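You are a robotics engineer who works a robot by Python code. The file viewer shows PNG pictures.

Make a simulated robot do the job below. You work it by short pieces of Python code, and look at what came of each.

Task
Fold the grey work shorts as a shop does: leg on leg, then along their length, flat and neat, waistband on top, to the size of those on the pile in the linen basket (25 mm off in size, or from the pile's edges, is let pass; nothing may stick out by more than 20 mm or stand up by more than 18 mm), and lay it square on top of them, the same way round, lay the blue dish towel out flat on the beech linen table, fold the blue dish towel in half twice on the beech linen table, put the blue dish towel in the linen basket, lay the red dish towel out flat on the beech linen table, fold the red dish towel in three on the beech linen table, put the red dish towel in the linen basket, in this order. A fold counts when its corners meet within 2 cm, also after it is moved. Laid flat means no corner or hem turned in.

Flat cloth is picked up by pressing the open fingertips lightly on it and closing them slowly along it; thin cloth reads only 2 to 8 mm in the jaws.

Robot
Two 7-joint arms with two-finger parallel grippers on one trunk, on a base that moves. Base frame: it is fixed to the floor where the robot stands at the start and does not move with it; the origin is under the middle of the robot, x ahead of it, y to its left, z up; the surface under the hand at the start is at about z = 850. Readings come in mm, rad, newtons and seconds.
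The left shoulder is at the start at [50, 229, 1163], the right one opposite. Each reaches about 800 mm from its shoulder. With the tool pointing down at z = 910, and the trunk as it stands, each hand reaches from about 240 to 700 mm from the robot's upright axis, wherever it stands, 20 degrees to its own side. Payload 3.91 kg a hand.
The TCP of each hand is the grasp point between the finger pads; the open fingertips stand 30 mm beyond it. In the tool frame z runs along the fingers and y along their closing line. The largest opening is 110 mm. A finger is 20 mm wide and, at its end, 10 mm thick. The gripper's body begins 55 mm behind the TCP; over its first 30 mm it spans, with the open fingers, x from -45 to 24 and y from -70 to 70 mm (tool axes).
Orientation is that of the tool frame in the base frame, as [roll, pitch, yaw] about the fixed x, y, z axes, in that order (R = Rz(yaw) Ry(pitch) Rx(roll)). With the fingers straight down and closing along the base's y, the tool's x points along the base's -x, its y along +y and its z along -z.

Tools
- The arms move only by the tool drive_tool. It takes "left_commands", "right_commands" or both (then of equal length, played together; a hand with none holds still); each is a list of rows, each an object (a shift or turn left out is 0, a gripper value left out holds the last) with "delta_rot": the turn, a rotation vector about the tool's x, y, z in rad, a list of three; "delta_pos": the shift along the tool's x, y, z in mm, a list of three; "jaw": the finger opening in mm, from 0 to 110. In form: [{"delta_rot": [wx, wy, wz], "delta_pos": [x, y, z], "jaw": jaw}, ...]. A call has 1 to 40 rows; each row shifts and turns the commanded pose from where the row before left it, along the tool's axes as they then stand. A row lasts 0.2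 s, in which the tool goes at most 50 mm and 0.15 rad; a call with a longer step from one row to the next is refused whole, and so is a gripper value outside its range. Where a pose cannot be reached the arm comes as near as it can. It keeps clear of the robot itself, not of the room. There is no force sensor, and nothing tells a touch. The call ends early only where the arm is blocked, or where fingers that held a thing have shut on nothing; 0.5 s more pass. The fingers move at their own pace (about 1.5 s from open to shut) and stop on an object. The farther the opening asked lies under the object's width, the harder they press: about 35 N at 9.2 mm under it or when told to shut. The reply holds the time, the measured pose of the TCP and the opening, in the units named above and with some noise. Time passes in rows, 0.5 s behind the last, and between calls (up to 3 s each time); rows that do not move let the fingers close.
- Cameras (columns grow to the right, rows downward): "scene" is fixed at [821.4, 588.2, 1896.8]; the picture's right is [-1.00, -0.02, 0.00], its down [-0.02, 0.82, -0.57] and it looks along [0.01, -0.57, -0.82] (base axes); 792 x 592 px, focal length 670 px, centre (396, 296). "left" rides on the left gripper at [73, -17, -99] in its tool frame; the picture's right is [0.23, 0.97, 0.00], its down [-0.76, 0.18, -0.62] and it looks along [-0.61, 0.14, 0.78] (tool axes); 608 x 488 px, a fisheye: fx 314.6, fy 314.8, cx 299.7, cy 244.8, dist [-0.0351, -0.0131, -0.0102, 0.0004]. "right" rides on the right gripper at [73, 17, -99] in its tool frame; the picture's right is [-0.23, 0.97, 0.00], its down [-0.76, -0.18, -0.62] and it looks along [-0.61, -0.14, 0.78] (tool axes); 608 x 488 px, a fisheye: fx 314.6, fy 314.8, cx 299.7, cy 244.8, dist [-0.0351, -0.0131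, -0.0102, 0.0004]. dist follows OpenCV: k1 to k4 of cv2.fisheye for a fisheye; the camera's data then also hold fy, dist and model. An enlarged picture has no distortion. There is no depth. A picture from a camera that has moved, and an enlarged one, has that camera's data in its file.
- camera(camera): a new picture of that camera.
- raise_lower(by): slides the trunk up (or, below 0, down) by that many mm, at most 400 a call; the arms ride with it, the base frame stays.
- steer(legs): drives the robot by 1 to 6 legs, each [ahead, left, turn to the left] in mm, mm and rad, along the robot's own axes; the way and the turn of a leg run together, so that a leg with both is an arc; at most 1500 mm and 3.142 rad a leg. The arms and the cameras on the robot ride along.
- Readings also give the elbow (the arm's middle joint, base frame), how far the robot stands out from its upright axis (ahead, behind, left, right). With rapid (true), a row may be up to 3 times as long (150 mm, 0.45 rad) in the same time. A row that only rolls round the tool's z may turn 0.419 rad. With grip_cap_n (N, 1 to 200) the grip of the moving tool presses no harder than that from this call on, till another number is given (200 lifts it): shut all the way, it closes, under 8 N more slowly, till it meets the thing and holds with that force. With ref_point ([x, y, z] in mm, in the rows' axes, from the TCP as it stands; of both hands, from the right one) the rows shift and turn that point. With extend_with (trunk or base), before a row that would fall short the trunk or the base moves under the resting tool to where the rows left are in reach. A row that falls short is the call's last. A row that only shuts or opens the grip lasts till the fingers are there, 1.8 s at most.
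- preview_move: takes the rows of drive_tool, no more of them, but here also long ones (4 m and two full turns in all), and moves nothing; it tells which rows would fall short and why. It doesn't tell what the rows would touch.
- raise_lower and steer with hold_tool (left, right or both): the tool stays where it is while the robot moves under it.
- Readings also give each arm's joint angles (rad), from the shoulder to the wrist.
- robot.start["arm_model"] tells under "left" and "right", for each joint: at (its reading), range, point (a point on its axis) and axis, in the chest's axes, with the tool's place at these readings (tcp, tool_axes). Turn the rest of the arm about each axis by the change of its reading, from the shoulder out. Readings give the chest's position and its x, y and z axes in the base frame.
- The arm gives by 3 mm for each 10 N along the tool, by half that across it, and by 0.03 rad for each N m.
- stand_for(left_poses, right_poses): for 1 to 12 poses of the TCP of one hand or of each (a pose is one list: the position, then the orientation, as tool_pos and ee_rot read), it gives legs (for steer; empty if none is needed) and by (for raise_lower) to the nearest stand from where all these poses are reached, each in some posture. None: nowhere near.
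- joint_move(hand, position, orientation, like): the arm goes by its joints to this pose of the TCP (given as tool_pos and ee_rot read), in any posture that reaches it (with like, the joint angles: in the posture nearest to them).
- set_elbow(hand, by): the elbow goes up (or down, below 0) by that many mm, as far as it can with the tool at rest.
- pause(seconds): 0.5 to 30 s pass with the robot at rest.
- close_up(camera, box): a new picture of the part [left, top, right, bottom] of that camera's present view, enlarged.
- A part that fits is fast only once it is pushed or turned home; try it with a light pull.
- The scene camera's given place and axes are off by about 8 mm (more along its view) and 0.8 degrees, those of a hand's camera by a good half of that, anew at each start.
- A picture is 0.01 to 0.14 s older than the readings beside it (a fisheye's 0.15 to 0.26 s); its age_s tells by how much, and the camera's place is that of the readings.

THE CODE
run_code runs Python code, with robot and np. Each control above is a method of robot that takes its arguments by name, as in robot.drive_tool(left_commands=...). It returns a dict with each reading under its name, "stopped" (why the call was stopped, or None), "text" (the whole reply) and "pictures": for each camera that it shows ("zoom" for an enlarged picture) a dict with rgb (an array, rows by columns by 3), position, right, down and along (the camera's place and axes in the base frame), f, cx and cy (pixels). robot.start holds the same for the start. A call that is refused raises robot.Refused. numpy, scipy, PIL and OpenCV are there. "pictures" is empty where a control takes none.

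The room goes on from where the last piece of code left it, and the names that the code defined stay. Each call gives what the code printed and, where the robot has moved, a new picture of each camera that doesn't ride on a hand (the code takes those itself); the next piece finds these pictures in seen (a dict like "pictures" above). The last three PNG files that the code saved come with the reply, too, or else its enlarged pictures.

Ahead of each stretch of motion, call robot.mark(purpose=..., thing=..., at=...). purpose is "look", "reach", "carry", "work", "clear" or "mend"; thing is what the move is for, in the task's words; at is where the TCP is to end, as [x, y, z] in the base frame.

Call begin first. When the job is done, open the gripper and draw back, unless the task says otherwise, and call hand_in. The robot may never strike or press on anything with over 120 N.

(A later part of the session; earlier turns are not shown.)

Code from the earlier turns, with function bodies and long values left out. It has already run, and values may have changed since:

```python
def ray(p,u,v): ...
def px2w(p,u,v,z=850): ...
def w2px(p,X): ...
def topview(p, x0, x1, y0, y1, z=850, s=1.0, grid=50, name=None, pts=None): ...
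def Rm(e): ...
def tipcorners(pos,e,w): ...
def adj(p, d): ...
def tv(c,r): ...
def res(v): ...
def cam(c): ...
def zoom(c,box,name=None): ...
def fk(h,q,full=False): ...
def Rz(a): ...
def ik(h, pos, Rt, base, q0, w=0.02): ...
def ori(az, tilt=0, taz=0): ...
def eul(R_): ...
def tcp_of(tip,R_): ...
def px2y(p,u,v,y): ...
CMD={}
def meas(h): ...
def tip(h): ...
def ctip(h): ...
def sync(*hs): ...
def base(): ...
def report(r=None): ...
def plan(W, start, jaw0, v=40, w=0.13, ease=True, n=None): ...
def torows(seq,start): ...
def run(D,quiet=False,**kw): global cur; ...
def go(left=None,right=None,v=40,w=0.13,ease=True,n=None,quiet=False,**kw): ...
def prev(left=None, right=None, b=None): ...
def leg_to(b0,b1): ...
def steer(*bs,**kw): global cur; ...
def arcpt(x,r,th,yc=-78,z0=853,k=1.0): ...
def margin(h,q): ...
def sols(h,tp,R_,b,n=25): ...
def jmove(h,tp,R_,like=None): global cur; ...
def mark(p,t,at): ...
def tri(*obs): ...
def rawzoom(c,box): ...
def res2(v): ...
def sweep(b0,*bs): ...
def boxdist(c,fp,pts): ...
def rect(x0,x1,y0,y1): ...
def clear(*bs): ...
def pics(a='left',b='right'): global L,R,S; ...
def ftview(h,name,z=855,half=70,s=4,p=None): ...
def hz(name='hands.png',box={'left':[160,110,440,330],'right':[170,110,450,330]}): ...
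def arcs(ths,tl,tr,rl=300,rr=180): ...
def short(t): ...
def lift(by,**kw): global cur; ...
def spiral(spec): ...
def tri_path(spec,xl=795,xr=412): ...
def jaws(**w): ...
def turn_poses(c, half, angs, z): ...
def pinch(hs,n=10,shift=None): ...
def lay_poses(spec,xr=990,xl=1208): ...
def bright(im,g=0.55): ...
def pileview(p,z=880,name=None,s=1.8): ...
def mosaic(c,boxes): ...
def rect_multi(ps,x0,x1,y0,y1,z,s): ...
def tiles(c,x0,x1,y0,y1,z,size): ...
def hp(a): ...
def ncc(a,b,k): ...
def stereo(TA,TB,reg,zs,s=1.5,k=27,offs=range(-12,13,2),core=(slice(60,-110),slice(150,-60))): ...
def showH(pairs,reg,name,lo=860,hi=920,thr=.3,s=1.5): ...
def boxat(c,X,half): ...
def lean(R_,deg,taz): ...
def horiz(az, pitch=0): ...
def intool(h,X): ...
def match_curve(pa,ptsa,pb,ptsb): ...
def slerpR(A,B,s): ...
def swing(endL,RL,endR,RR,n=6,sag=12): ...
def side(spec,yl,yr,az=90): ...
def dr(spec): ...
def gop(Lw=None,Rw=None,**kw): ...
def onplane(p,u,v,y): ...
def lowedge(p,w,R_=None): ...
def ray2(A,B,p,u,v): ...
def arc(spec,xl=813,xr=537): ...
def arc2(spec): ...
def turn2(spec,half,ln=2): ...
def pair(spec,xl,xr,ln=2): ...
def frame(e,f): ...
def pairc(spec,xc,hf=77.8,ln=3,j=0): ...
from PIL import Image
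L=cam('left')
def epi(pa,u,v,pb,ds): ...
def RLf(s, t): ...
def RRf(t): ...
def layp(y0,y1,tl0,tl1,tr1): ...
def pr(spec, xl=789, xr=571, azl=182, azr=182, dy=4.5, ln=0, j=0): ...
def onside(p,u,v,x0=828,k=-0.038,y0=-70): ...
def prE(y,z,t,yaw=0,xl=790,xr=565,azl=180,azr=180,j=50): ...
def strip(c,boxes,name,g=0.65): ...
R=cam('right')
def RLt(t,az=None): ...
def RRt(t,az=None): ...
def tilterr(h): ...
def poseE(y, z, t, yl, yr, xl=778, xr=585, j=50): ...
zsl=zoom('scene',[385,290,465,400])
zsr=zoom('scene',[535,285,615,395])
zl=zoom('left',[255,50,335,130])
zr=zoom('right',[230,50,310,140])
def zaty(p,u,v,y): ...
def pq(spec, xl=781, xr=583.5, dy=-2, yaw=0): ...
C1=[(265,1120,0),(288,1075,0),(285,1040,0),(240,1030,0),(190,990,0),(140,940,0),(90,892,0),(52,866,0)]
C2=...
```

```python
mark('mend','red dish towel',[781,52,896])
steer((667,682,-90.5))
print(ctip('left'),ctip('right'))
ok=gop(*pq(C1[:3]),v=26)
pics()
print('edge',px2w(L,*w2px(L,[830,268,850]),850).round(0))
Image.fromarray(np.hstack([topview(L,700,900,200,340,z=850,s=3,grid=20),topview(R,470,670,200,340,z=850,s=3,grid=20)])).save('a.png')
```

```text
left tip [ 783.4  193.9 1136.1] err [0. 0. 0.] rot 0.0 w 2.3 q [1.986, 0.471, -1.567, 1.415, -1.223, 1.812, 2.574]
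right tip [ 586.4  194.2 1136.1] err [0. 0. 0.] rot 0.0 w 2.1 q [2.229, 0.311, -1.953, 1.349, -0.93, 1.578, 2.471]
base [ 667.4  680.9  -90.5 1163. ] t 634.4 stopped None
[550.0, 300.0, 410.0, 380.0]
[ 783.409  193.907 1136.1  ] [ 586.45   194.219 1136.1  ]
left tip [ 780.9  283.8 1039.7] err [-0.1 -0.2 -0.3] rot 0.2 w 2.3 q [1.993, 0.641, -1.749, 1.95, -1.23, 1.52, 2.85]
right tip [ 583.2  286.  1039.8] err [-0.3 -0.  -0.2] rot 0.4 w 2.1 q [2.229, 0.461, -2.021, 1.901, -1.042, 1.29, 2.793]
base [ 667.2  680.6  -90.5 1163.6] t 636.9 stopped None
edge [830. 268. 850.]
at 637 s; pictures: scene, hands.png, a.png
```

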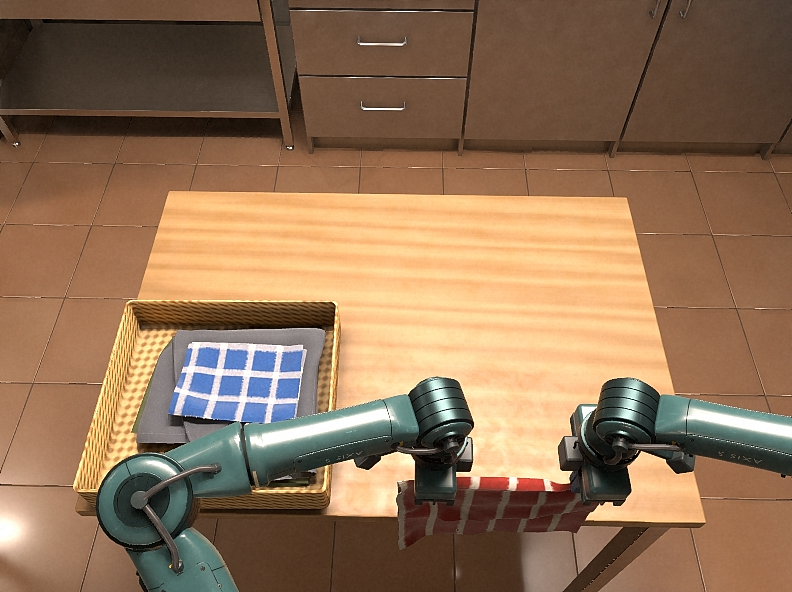

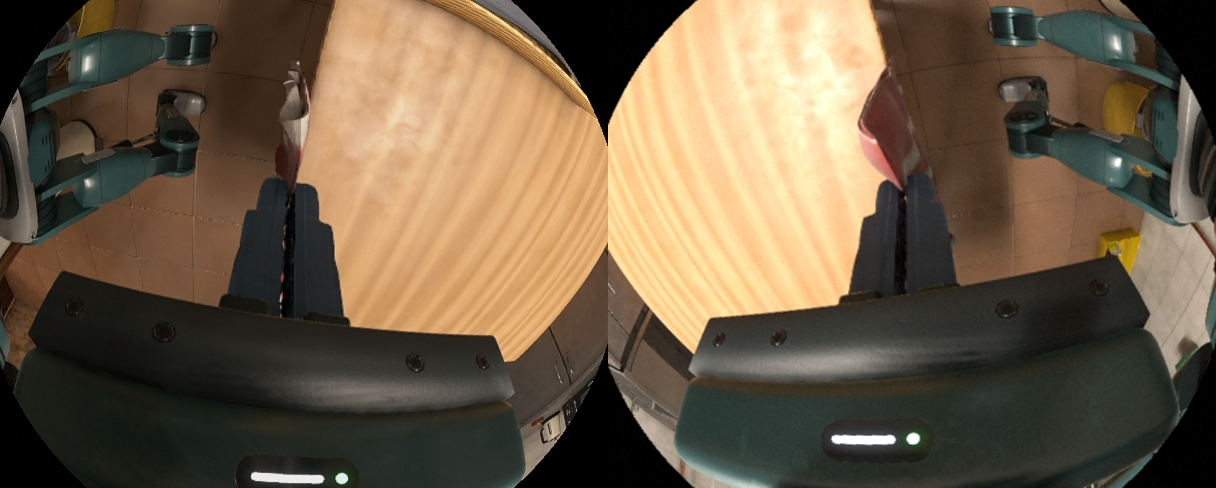

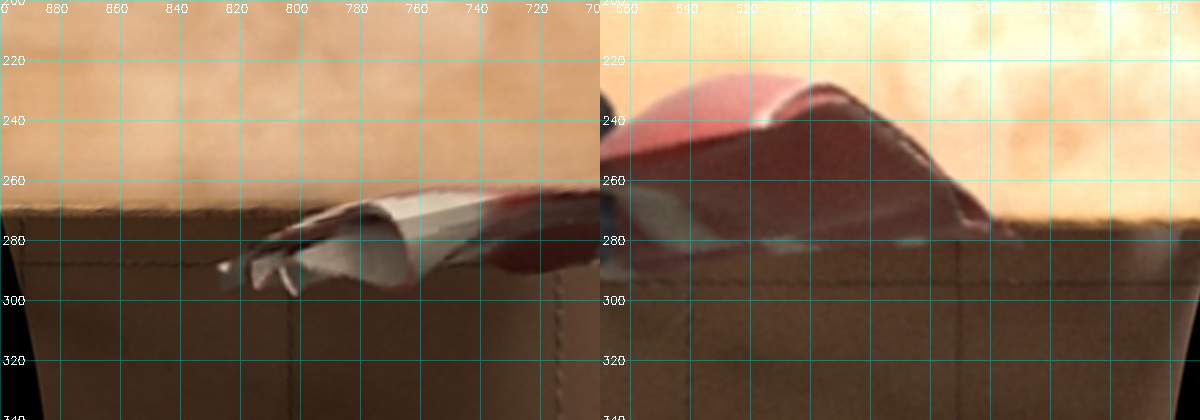

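```python
ok=gop(*pq([(240,1030,0),(190,990,0),(140,940,0),(92,893,0),(57,867,0)]),v=24)
pics()
zs=zoom('scene',[380,360,620,545],'a.png')
```

```text
left tip [779.9  56.1 868.7] err [-1.1  0.1  1.7] rot 0.1 w 2.3 q [1.524, 0.131, -1.829, 0.67, -1.389, 1.368, 2.107]
right tip [584.   58.  867.5] err [0.5 0.  0.5] rot 0.1 w 2.3 q [1.569, -0.026, -2.077, 0.532, -1.126, 1.323, 2.066]
base [ 667.2  681.1  -90.5 1163.8] t 640.7 stopped None
at 641 s; pictures: scene, hands.png, a.png
```

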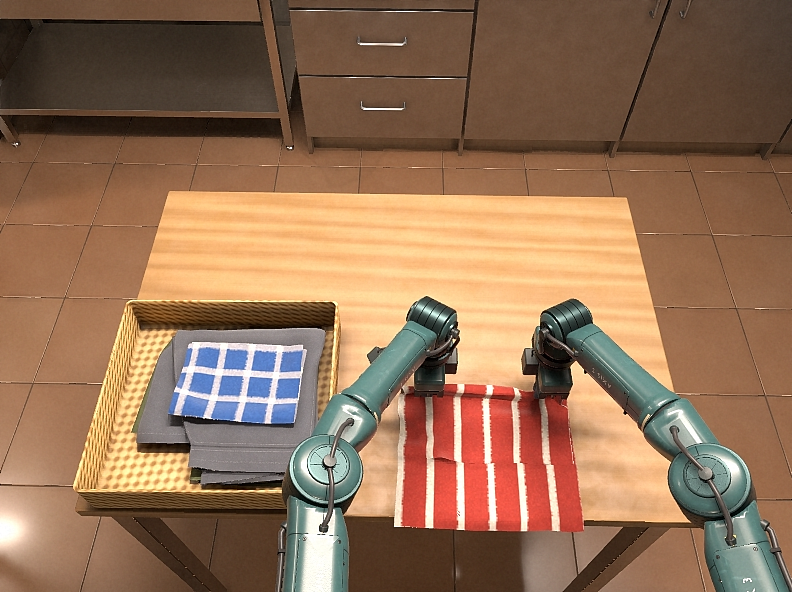

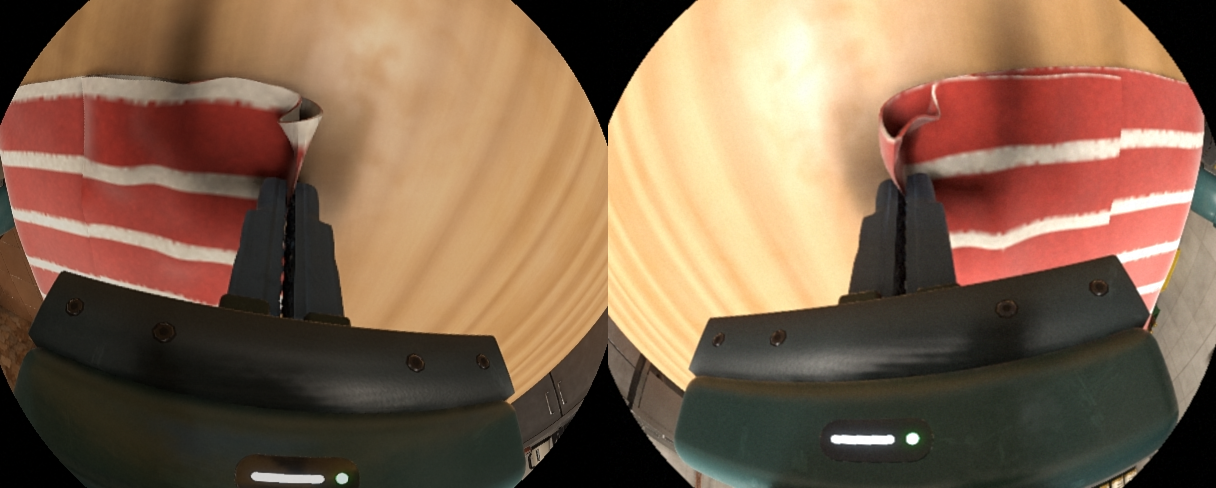

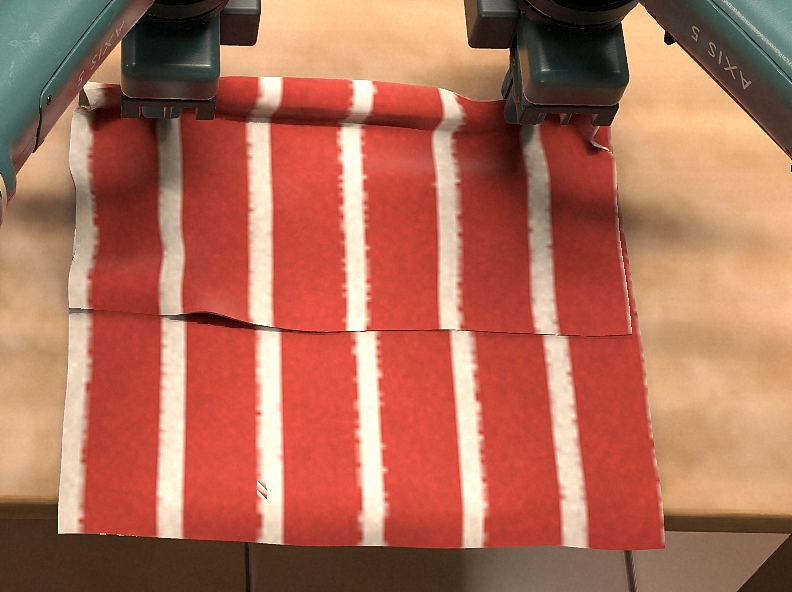

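```python
for nm,(u,v,z) in dict(flapL=(69,307,857),flapL2=(170,315,856),flapM=(360,330,855),flapR2=(545,334,855),flapR=(632,333,855),edgeL=(55,496,850),edgeR=(662,513,850),hemL=(58,533,848),hemM=(370,546,846),hemR=(664,548,846)).items(): print(nm,px2w(zs,u,v,z).round(0))
print('hand: flap L',px2w(L,83,77,858).round(0),px2w(L,86,160,856).round(0),'flap R',px2w(R,513,78,857).round(0),px2w(R,511,148,856).round(0))
Image.fromarray(np.hstack([zoom('left',[230,60,350,200])['rgb'],zoom('right',[250,60,370,200])['rgb']])).save('b.png')
```

```text
flapL [824. 170. 857.]
flapL2 [773. 173. 856.]
flapM [676. 179. 855.]
flapR2 [582. 180. 855.]
flapR [537. 178. 855.]
edgeL [830. 264. 850.]
edgeR [534. 268. 850.]
hemL [828. 281. 848.]
hemM [677. 285. 846.]
hemR [534. 283. 846.]
hand: flap L [828. 169. 858.] [779. 170. 856.] flap R [539. 180. 857.] [581. 179. 856.]
at 641 s; pictures: b.png
```

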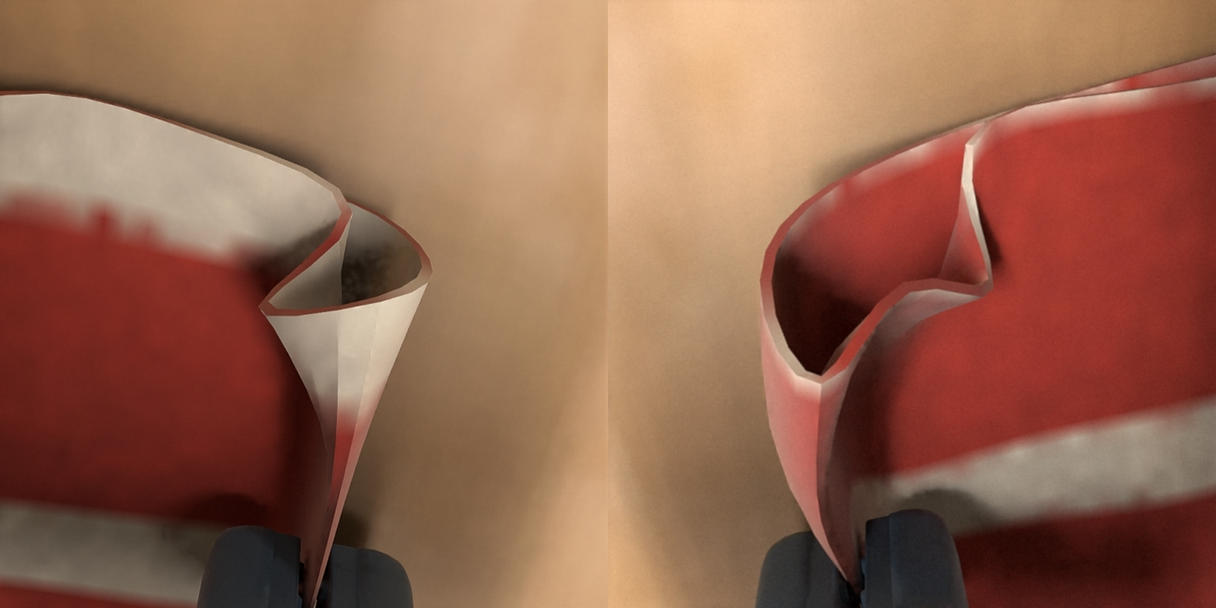

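```python
mark('mend','red dish towel',[783,130,882])
RLa=RLt(0.9,180); RRa=RRt(0.9,-5)
a,b=pq([(47,868,0,24)])
Lw=a+[([781,52,900],RLt(0,180),40),([783,120,890],RLa,70),([783,136,870],RLa,76),([783,136,850],RLa,76)]
Rw=b+[([583,54,900],RRt(0,0),40),([580,130,890],RRa,68),([579,148,870],RRa,72),([579,148,850],RRa,72)]
t=prev(Lw,Rw); print(short(t))
if 'every row' in t:
    run({h:[(tcp_of(q[0][0],q[0][1]),q[0][1],24.)] for h,q in (('left',a),('right',b))},quiet=True)
    go(Lw[1:],Rw[1:],v=22)
print(tilterr('left'),tilterr('right'))
pics()
zs=zoom('scene',[380,360,620,545],'a.png')
Image.fromarray(np.hstack([ftview('left',None,z=855,half=130,s=2.3,p=L),ftview('right',None,z=855,half=130,s=2.3,p=R)])).save('c.png')
```

```text
every row is in reach
left tip [782.6 135.6 855. ] err [-0.4 -0.4  5. ] rot 0.1 w 75.0 q [1.595, 0.387, -1.909, 1.292, -1.466, 1.253, 2.466]
right tip [579.3 148.1 854.2] err [0.3 0.1 4.2] rot 0.0 w 72.0 q [1.758, 0.23, -2.194, 1.295, -1.211, 1.075, 2.566]
base [ 667.3  682.3  -90.5 1162.4] t 644.1 stopped None
[0.01 0.   0.11] [ 0.01 -0.   -0.02]
at 644 s; pictures: scene, hands.png, a.png, c.png
```

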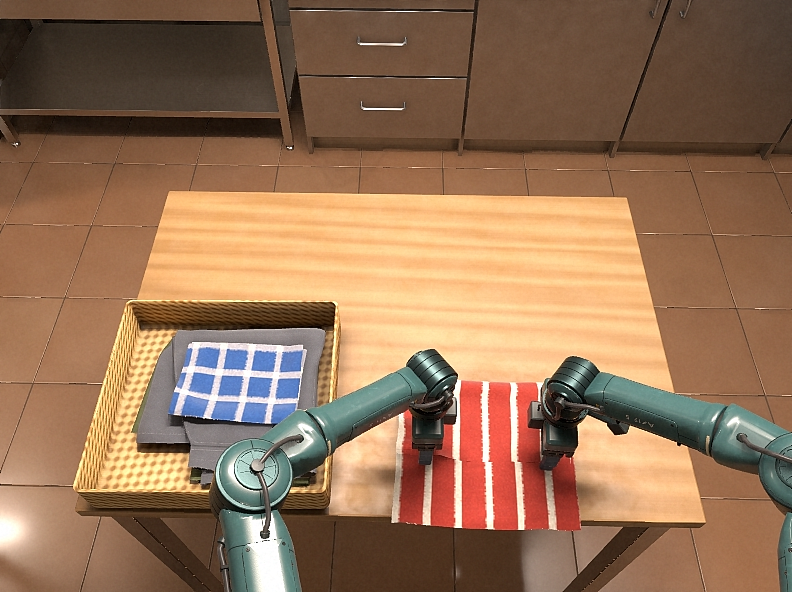

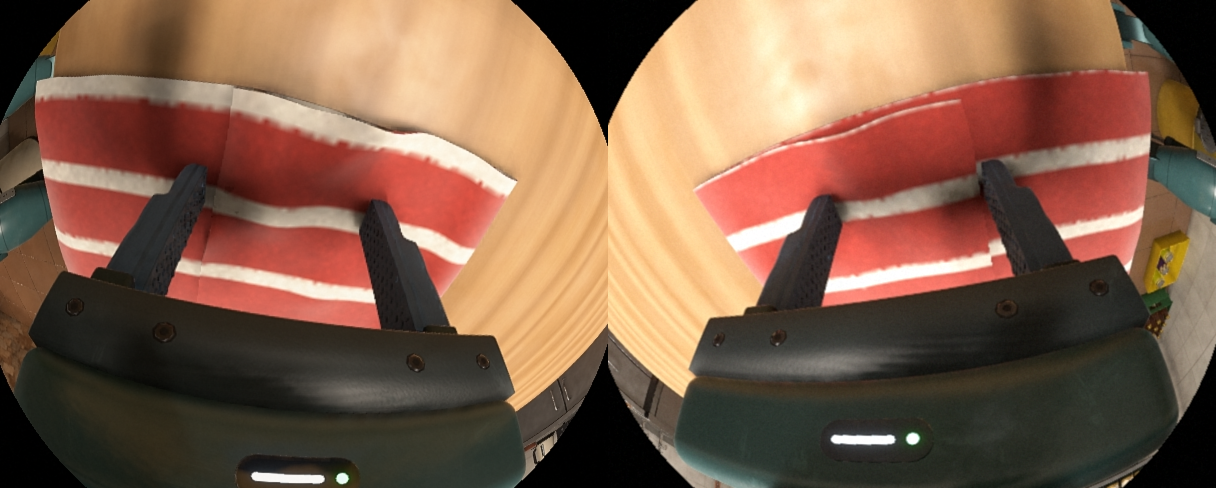

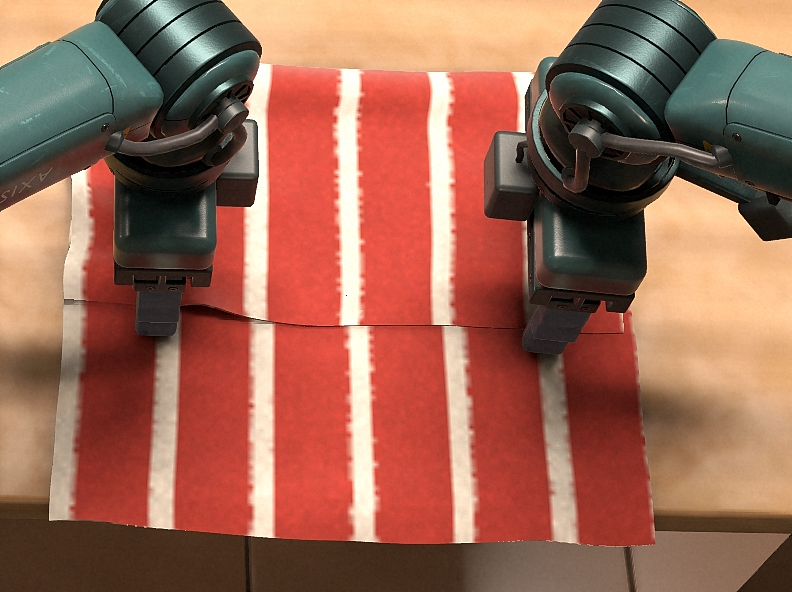

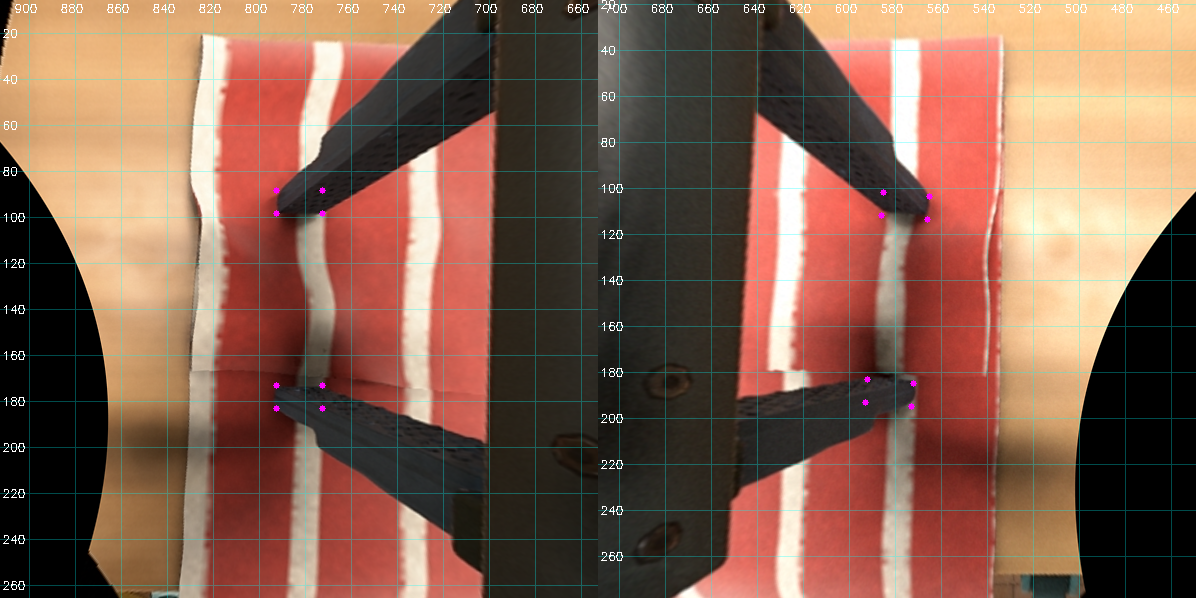

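```python
D={}; n=7
for h,w0,sh in (('left',76,[0,1,0]),('right',72,[-0.5,-6,0])):
    p=ctip(h); R_=CMD[h][1]
    D[h]=[(tcp_of(p+np.array(sh)*i/n,R_),R_,w0+(110-w0)*i/n) for i in list(range(1,n+1))+[n]]
run(D)
pics()
zs=zoom('scene',[380,360,620,545],'a.png')
Image.fromarray(np.hstack([ftview('left',None,z=855,half=170,s=1.8,p=L),ftview('right',None,z=855,half=170,s=1.8,p=R)])).save('c.png')
```

```text
left tip [782.2 135.3 855. ] err [-0.8 -1.7  5. ] rot 0.2 w 109.5 q [1.595, 0.387, -1.906, 1.29, -1.464, 1.253, 2.463]
right tip [578.5 142.3 854.3] err [-0.   0.3  4.3] rot 0.4 w 109.7 q [1.747, 0.225, -2.185, 1.258, -1.201, 1.087, 2.539]
base [ 667.3  682.   -90.5 1162.1] t 647.3 stopped None
at 647 s; pictures: scene, hands.png, a.png, c.png
```

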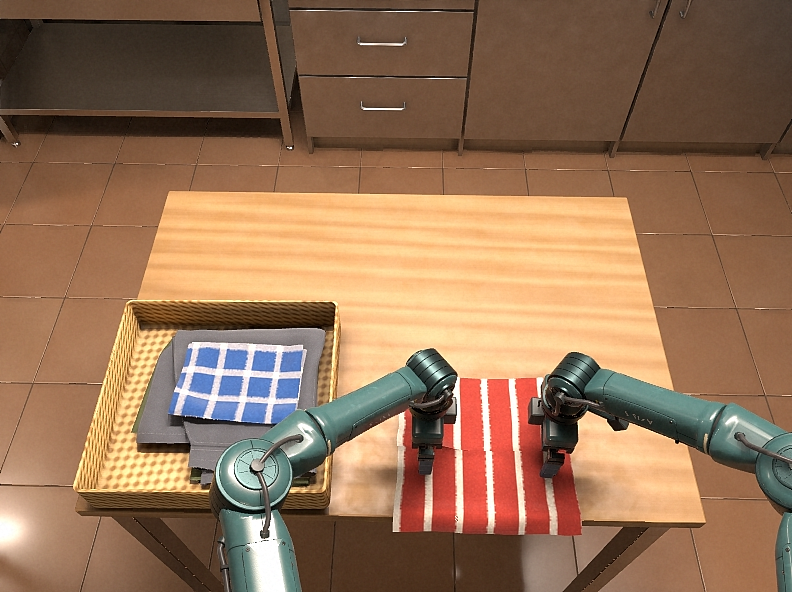

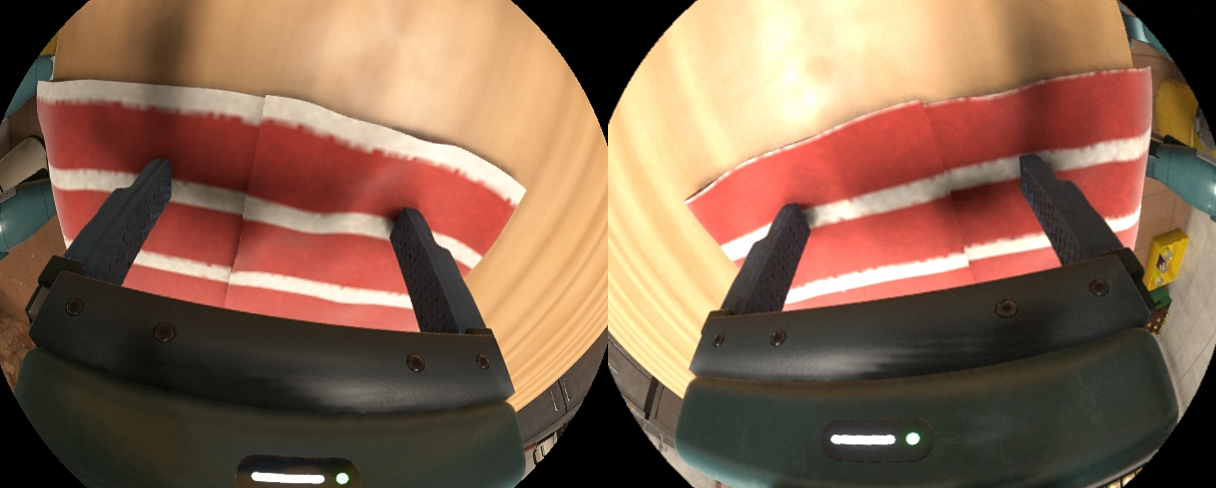

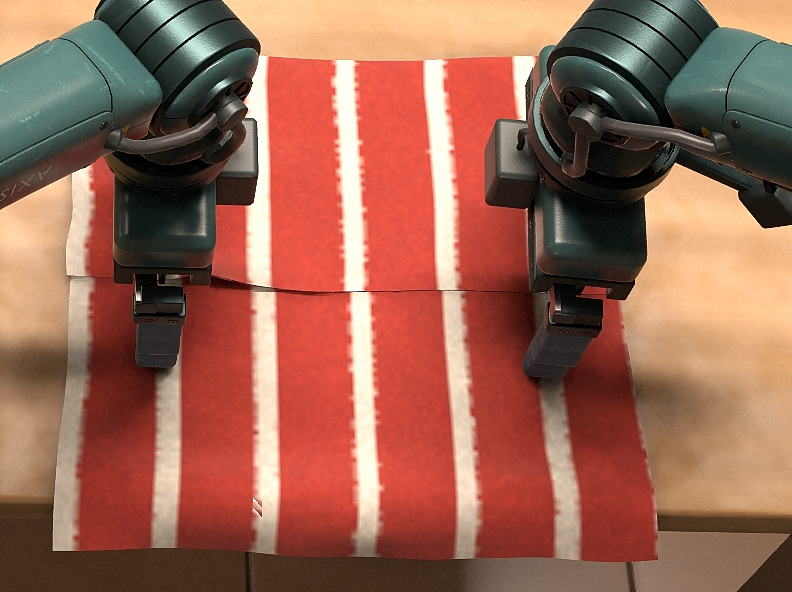

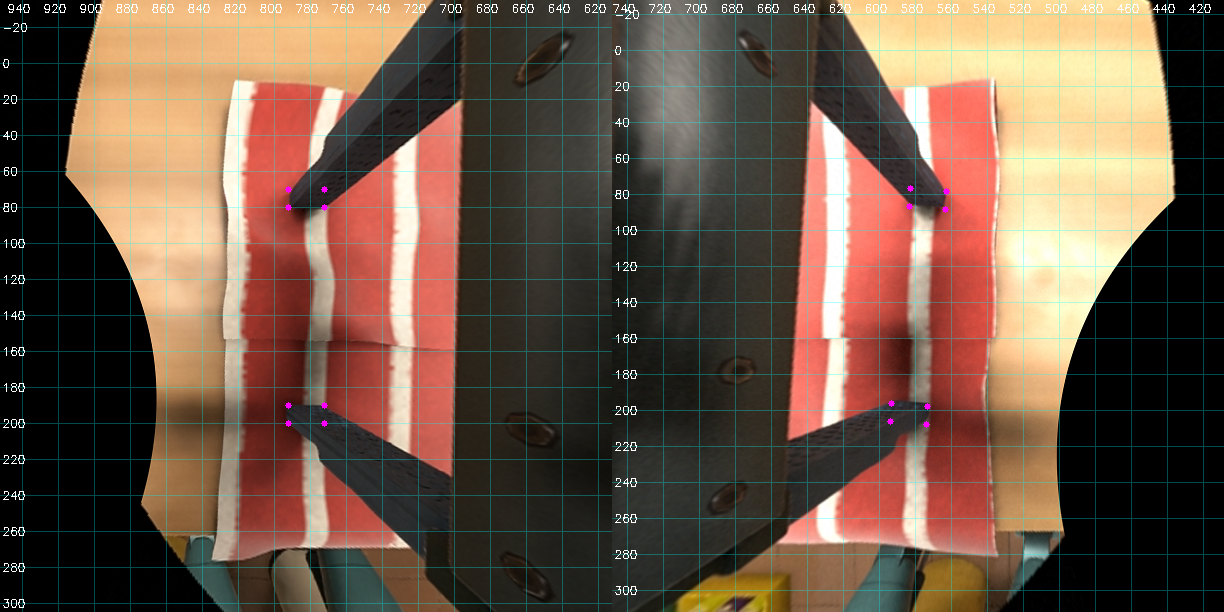

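```python
for nm,(u,v,z) in dict(flapL=(67,275,857),flapM=(360,291,855),flapR2=(545,292,855),flapR=(612,295,855),foldL=(262,57,860),foldM=(390,60,860),foldR=(520,56,860)).items(): print(nm,px2w(zs,u,v,z).round(0))
print('hemL',tri((zs,53,550),(L,37,81)),'hemR',tri((zs,658,559),(R,543,68)))
print('hem stripes',tri((zs,165,549),(L,51,178)),tri((zs,568,560),(R,542,141)))
print('hand: flap',px2w(L,265,96,858).round(0),px2w(R,312,101,857).round(0),'fold',px2w(L,527,190,864).round(0),px2w(R,77,201,864).round(0),'edge',px2w(L,55,60,851).round(0),px2w(R,524,50,851).round(0))
```

```text
flapL [826. 152. 857.]
flapM [674. 158. 855.]
flapR2 [579. 157. 855.]
flapR [545. 158. 855.]
foldL [720.  25. 860.]
foldM [650.  26. 860.]
foldR [578.  22. 860.]
hemL (array([831.6, 288.3, 843.7]), array([1.2, 1.2])) hemR (array([537.6, 289.1, 846.9]), array([0.6, 0.6]))
hem stripes (array([771.7, 283.8, 840.5]), array([4.6, 4.6])) (array([582.4, 288.2, 843.7]), array([1.7, 1.7]))
hand: flap [828. 153. 858.] [536. 160. 857.] fold [824.  19. 864.] [535.  27. 864.] edge [844. 265. 851.] [527. 272. 851.]
at 647 s; pictures: none, as the robot has not moved
```

```python
EY={'left':267.,'right':270.}
def lead(h,x,dy,z,t,w):
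    # pose whose lower finger's inner tip edge is at (x, rim+dy, z)
    R_=RLt(t,180) if h=='left' else RRt(t,0); m=np.array([0,np.cos(np.radians(t)),-np.sin(np.radians(t))])
    return (np.array([x,EY[h]+dy,z])-m*w/2,R_,w)
XH={'left':788.,'right':578.}
def both(seq): return [[lead(h,XH[h],*q) for q in seq] for h in ('left','right')]
pre=[([783,140,885],RLt(3,180),105)],[([579,146,885],RRt(3,-4),105)]
a,b=both([(22,872,22,94),(34,845,33,90),(30,815,35,90),(5,813,35,90)])
c,d=both([(4,835,35,60),(4,852,35,25),(4,855,35,0)])
for sp in ([(280,900,28),(286,960,15)],[(278,900,28),(280,960,12)]):
    e,f=pq(sp+[(250,962,0),(200,935,-10),(165,895,-17),(143,868,-20)],xl=788,xr=578)
    print(short(prev(pre[0]+a+c+e,pre[1]+b+d+f)))
```

```text
every row is in reach
every row is in reach
at 647 s; pictures: scene
```

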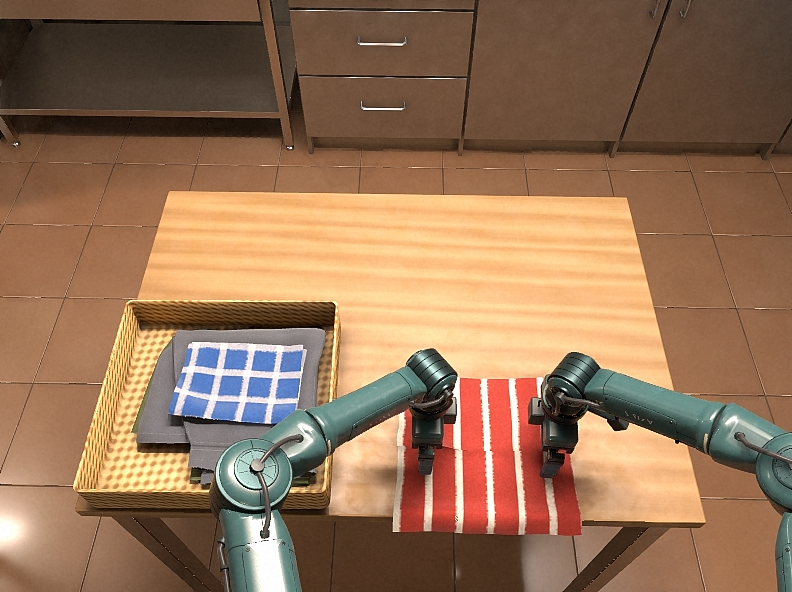

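```python
XH={'left':800.,'right':569.}
mark('reach','red dish towel',[800,288,880])
a,b=both([(22,874,22,94),(34,845,33,90),(30,816,35,90),(11,813,35,90)])
ok=gop(pre[0]+a,pre[1]+b,v=26,w=0.13)
pics()
zs=zoom('scene',[380,400,620,580],'a.png')
```

```text
left tip [799.8 240.3 839.3] err [-0.2 -0.8  0.5] rot 0.3 w 89.5 q [0.915, 0.759, -1.401, 2.194, -2.721, 1.491, 2.976]
right tip [568.6 243.3 839. ] err [-0.4 -0.9  0.1] rot 0.3 w 89.7 q [0.899, 0.609, -1.393, 2.142, -2.758, 1.583, 2.981]
base [ 667.3  680.9  -90.5 1163.5] t 651.5 stopped None
at 651 s; pictures: scene, hands.png, a.png
```

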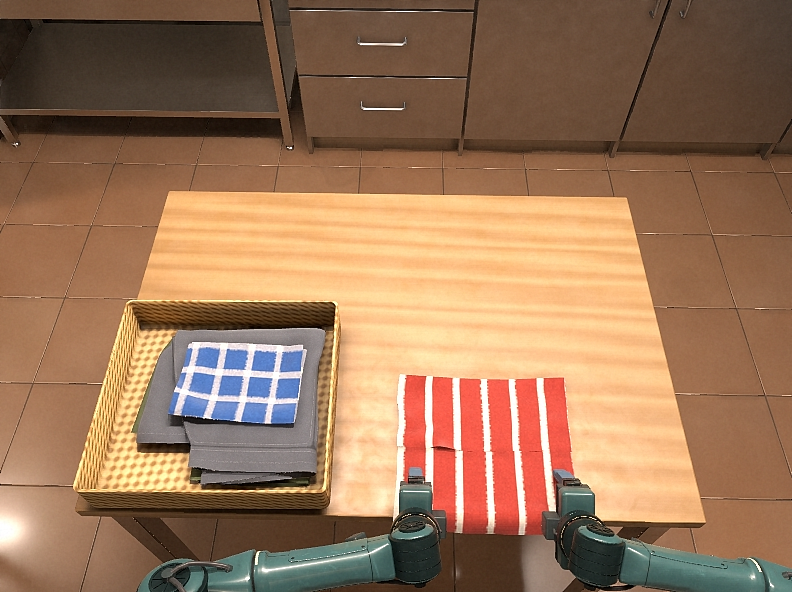

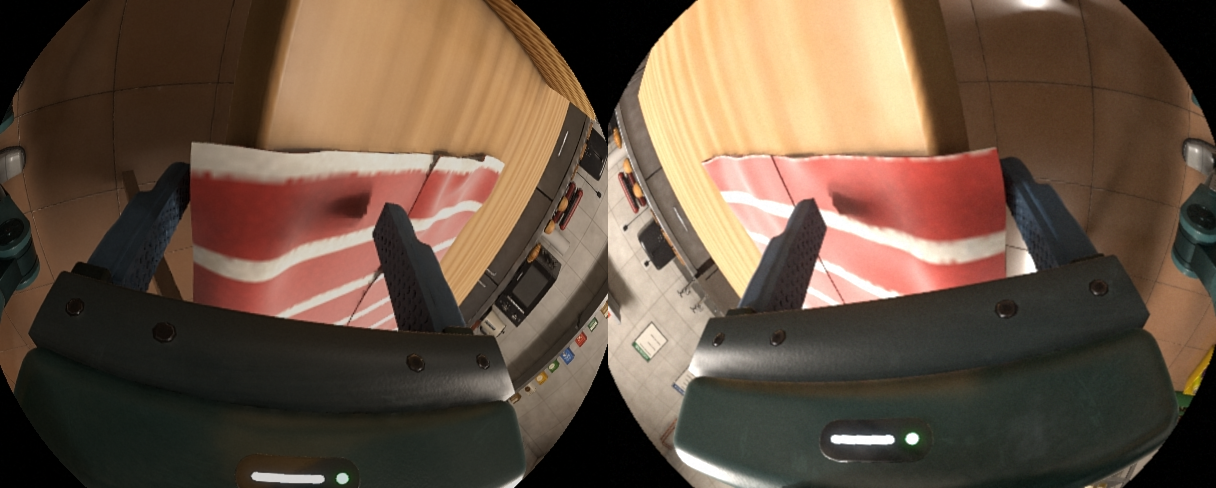

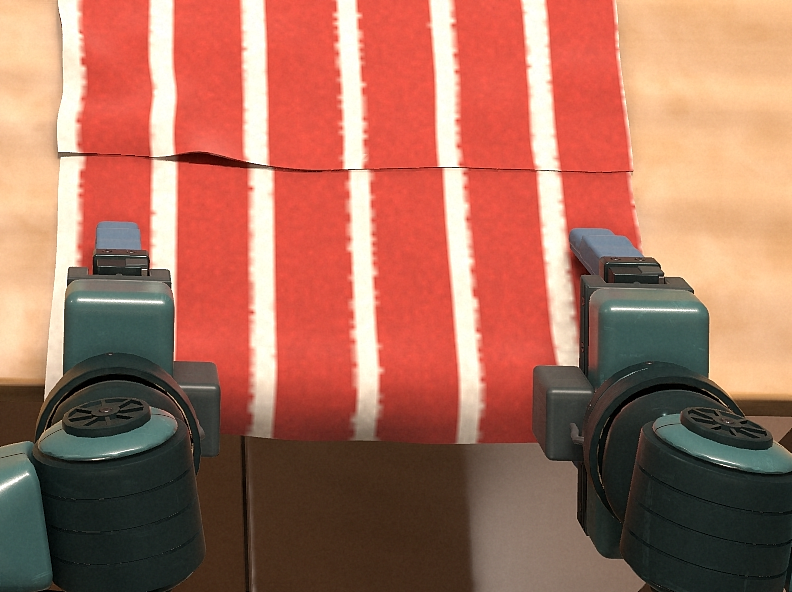

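```python
for z in (850,846): print(z,px2w(L,263,135,z).round(0),px2w(L,275,60,z).round(0),px2w(R,326,140,z).round(0),px2w(R,310,60,z).round(0))
for z in (826,820,814): print(z,px2w(L,228,135,z).round(0),px2w(R,360,140,z).round(0))
print('hem',[px2w(L,192,170,z).round(0) for z in (845,838)],[px2w(R,395,180,z).round(0) for z in (845,838)])
Image.fromarray(np.hstack([np.clip((zoom(c,b)['rgb']/255.)**0.6*255,0,255).astype(np.uint8) for c,b in (('left',[140,90,300,250]),('right',[290,90,450,250]))])).save('a.png')
```

```text
850 [837. 266. 850.] [863. 267. 850.] [535. 271. 850.] [506. 272. 850.]
846 [835. 264. 846.] [863. 265. 846.] [537. 268. 846.] [506. 269. 846.]
826 [828. 267. 826.] [545. 271. 826.]
820 [826. 264. 820.] [548. 268. 820.]
814 [823. 261. 814.] [550. 265. 814.]
hem [array([824., 288., 845.]), array([821., 286., 838.])] [array([551., 293., 845.]), array([555., 291., 838.])]
at 651 s; pictures: a.png
```

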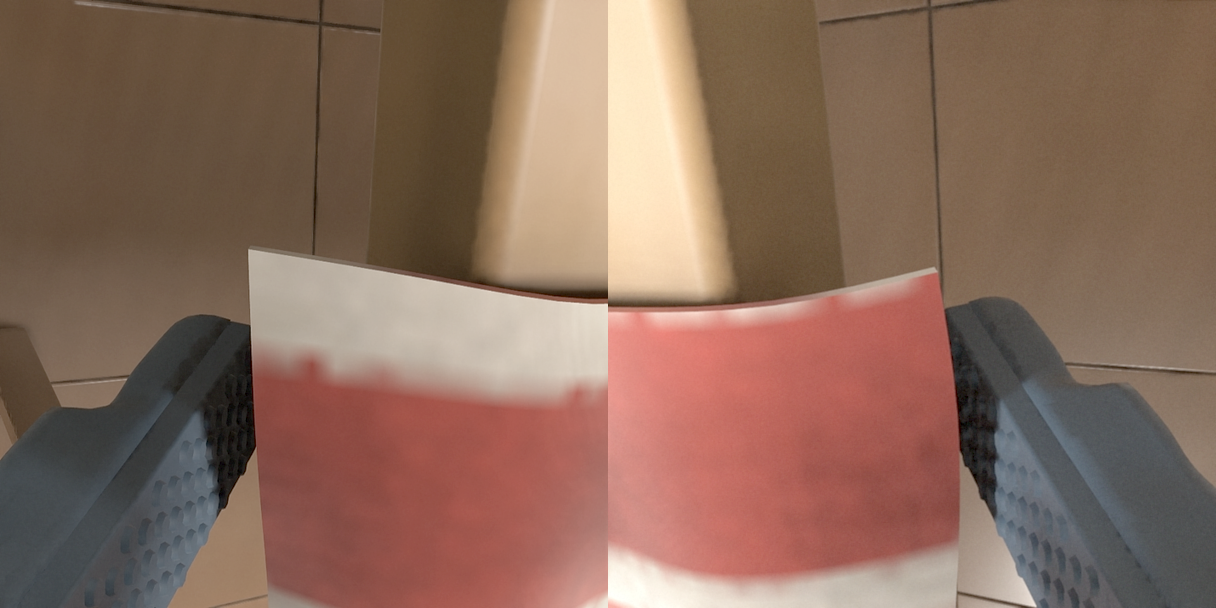

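```python
EY={'left':266.5,'right':271.}
c,d=both([(5.5,816,35,90),(5,835,35,62),(4.5,851,35,28),(4,855,35,8),(4,855.5,35,0)])
t=prev(c,d); print(short(t))
if 'every row' in t:
    go(c,d,n=11,ease=False,quiet=True); jaws(left=0,right=0); report()
pics()
Image.fromarray(np.hstack([zoom('left',[210,90,370,250])['rgb'],zoom('right',[220,90,380,250])['rgb']])).save('b.png')
```

```text
every row is in reach
left tip [799.6 269.7 856.5] err [-0.4 -0.8  1. ] rot 0.5 w 1.8 q [0.899, 0.777, -1.393, 2.316, -2.737, 1.587, 3.014]
right tip [568.2 273.6 858. ] err [-0.8 -1.4  2.5] rot 0.4 w 2.1 q [0.883, 0.623, -1.384, 2.269, -2.766, 1.681, 3.016]
base [ 667.3  681.   -90.5 1163.6] t 654.1 stopped None
at 654 s; pictures: scene, hands.png, b.png
```

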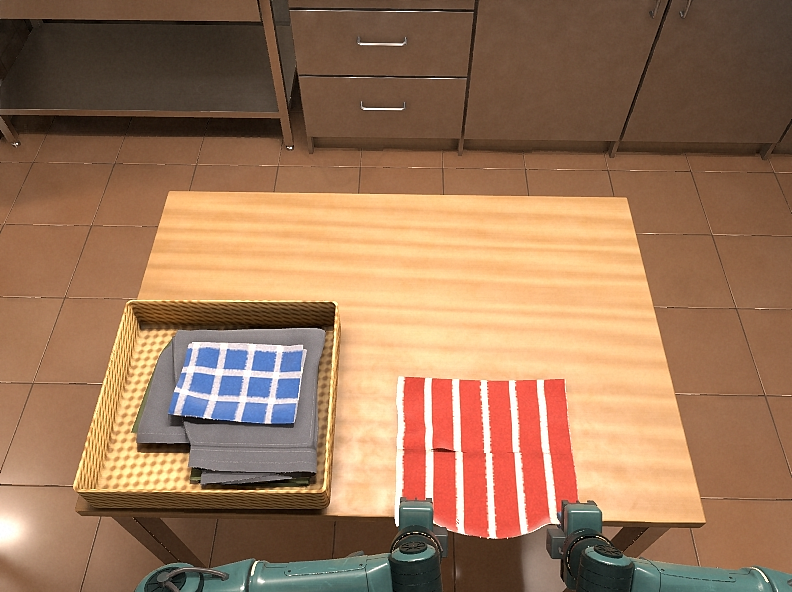

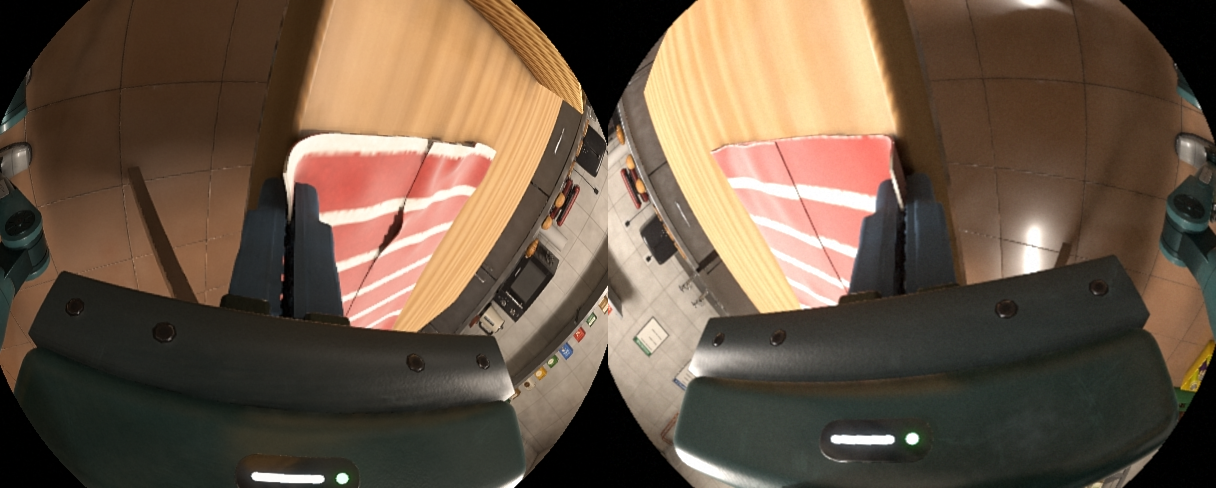

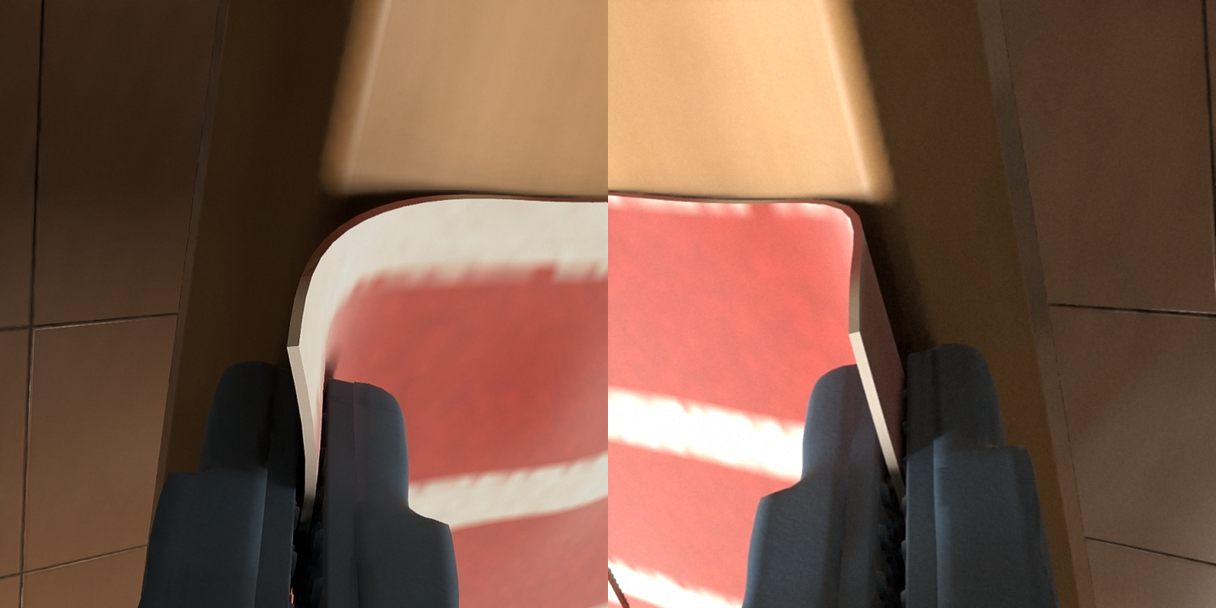

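```python
mark('work','red dish towel',[800,274,988])
ok=gop(*pq([(274,880,32),(277,915,24),(275,958,12)],xl=800,xr=569,dy=-4.5),v=18)
pics()
zs=zoom('scene',[380,380,620,560],'a.png')
```

```text
left tip [799.5 272.2 958.4] err [-0.5 -0.5  0.4] rot 0.3 w 1.8 q [1.189, 0.681, -1.107, 2.15, -1.925, 1.862, 2.885]
right tip [569.1 277.1 958. ] err [ 0.1 -0.1  0. ] rot 0.2 w 2.1 q [1.148, 0.518, -1.079, 2.105, -1.988, 1.946, 2.934]
base [ 667.4  680.8  -90.5 1162.4] t 656.3 stopped None
at 656 s; pictures: scene, hands.png, a.png
```

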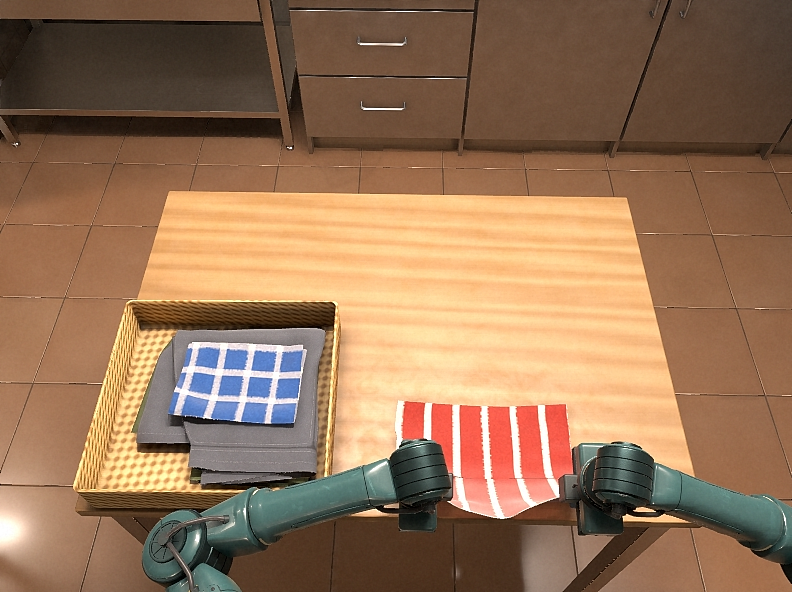

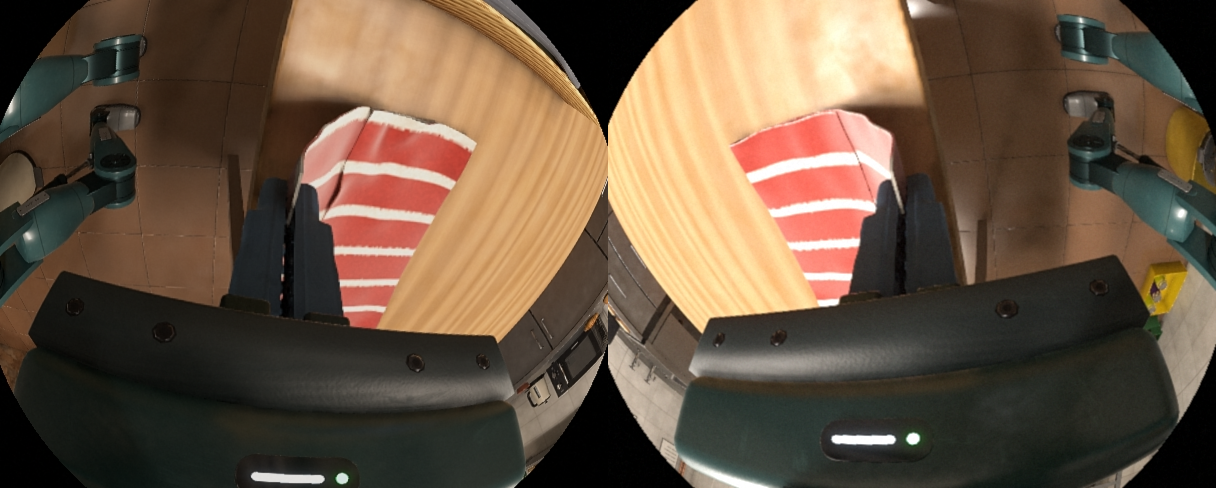

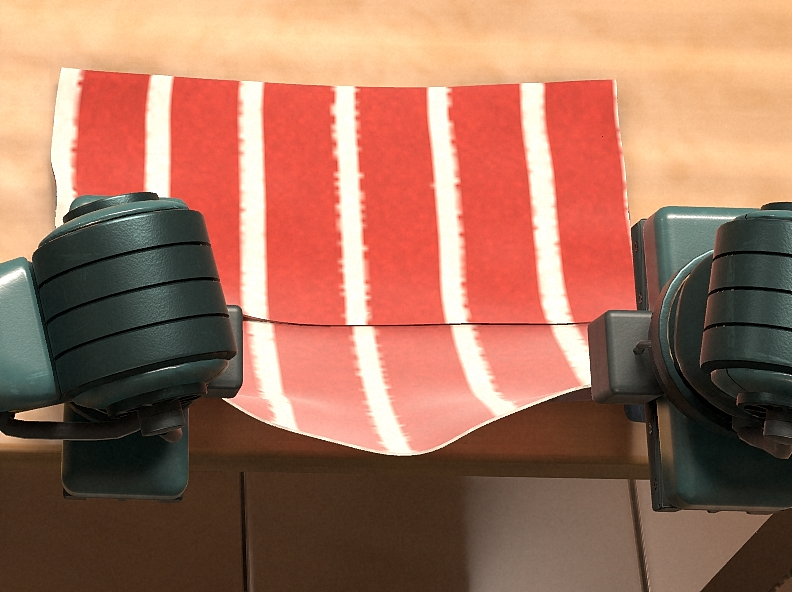

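```python
for nm,(u,v,z) in dict(cL=(62,67,862),cL2=(160,75,860),cM=(390,88,860),cR2=(532,83,860),cR=(616,80,860),sM=(345,88,860)).items(): print(nm,px2w(zs,u,v,z).round(0))
zl=zoom('left',[240,90,400,250]); zr=zoom('right',[200,90,360,250])
Image.fromarray(np.hstack([zl['rgb'],zr['rgb']])).save('b.png')
print('hand crease',px2w(L,477,147,862).round(0),px2w(L,455,185,860).round(0),px2w(R,122,147,862).round(0),px2w(R,140,178,860).round(0))
```

```text
cL [825.  72. 862.]
cL2 [773.  74. 860.]
cM [654.  80. 860.]
cR2 [580.  76. 860.]
cR [536.  74. 860.]
sM [677.  80. 860.]
hand crease [825.  70. 862.] [778.  74. 860.] [544.  76. 862.] [583.  79. 860.]
at 656 s; pictures: b.png
```

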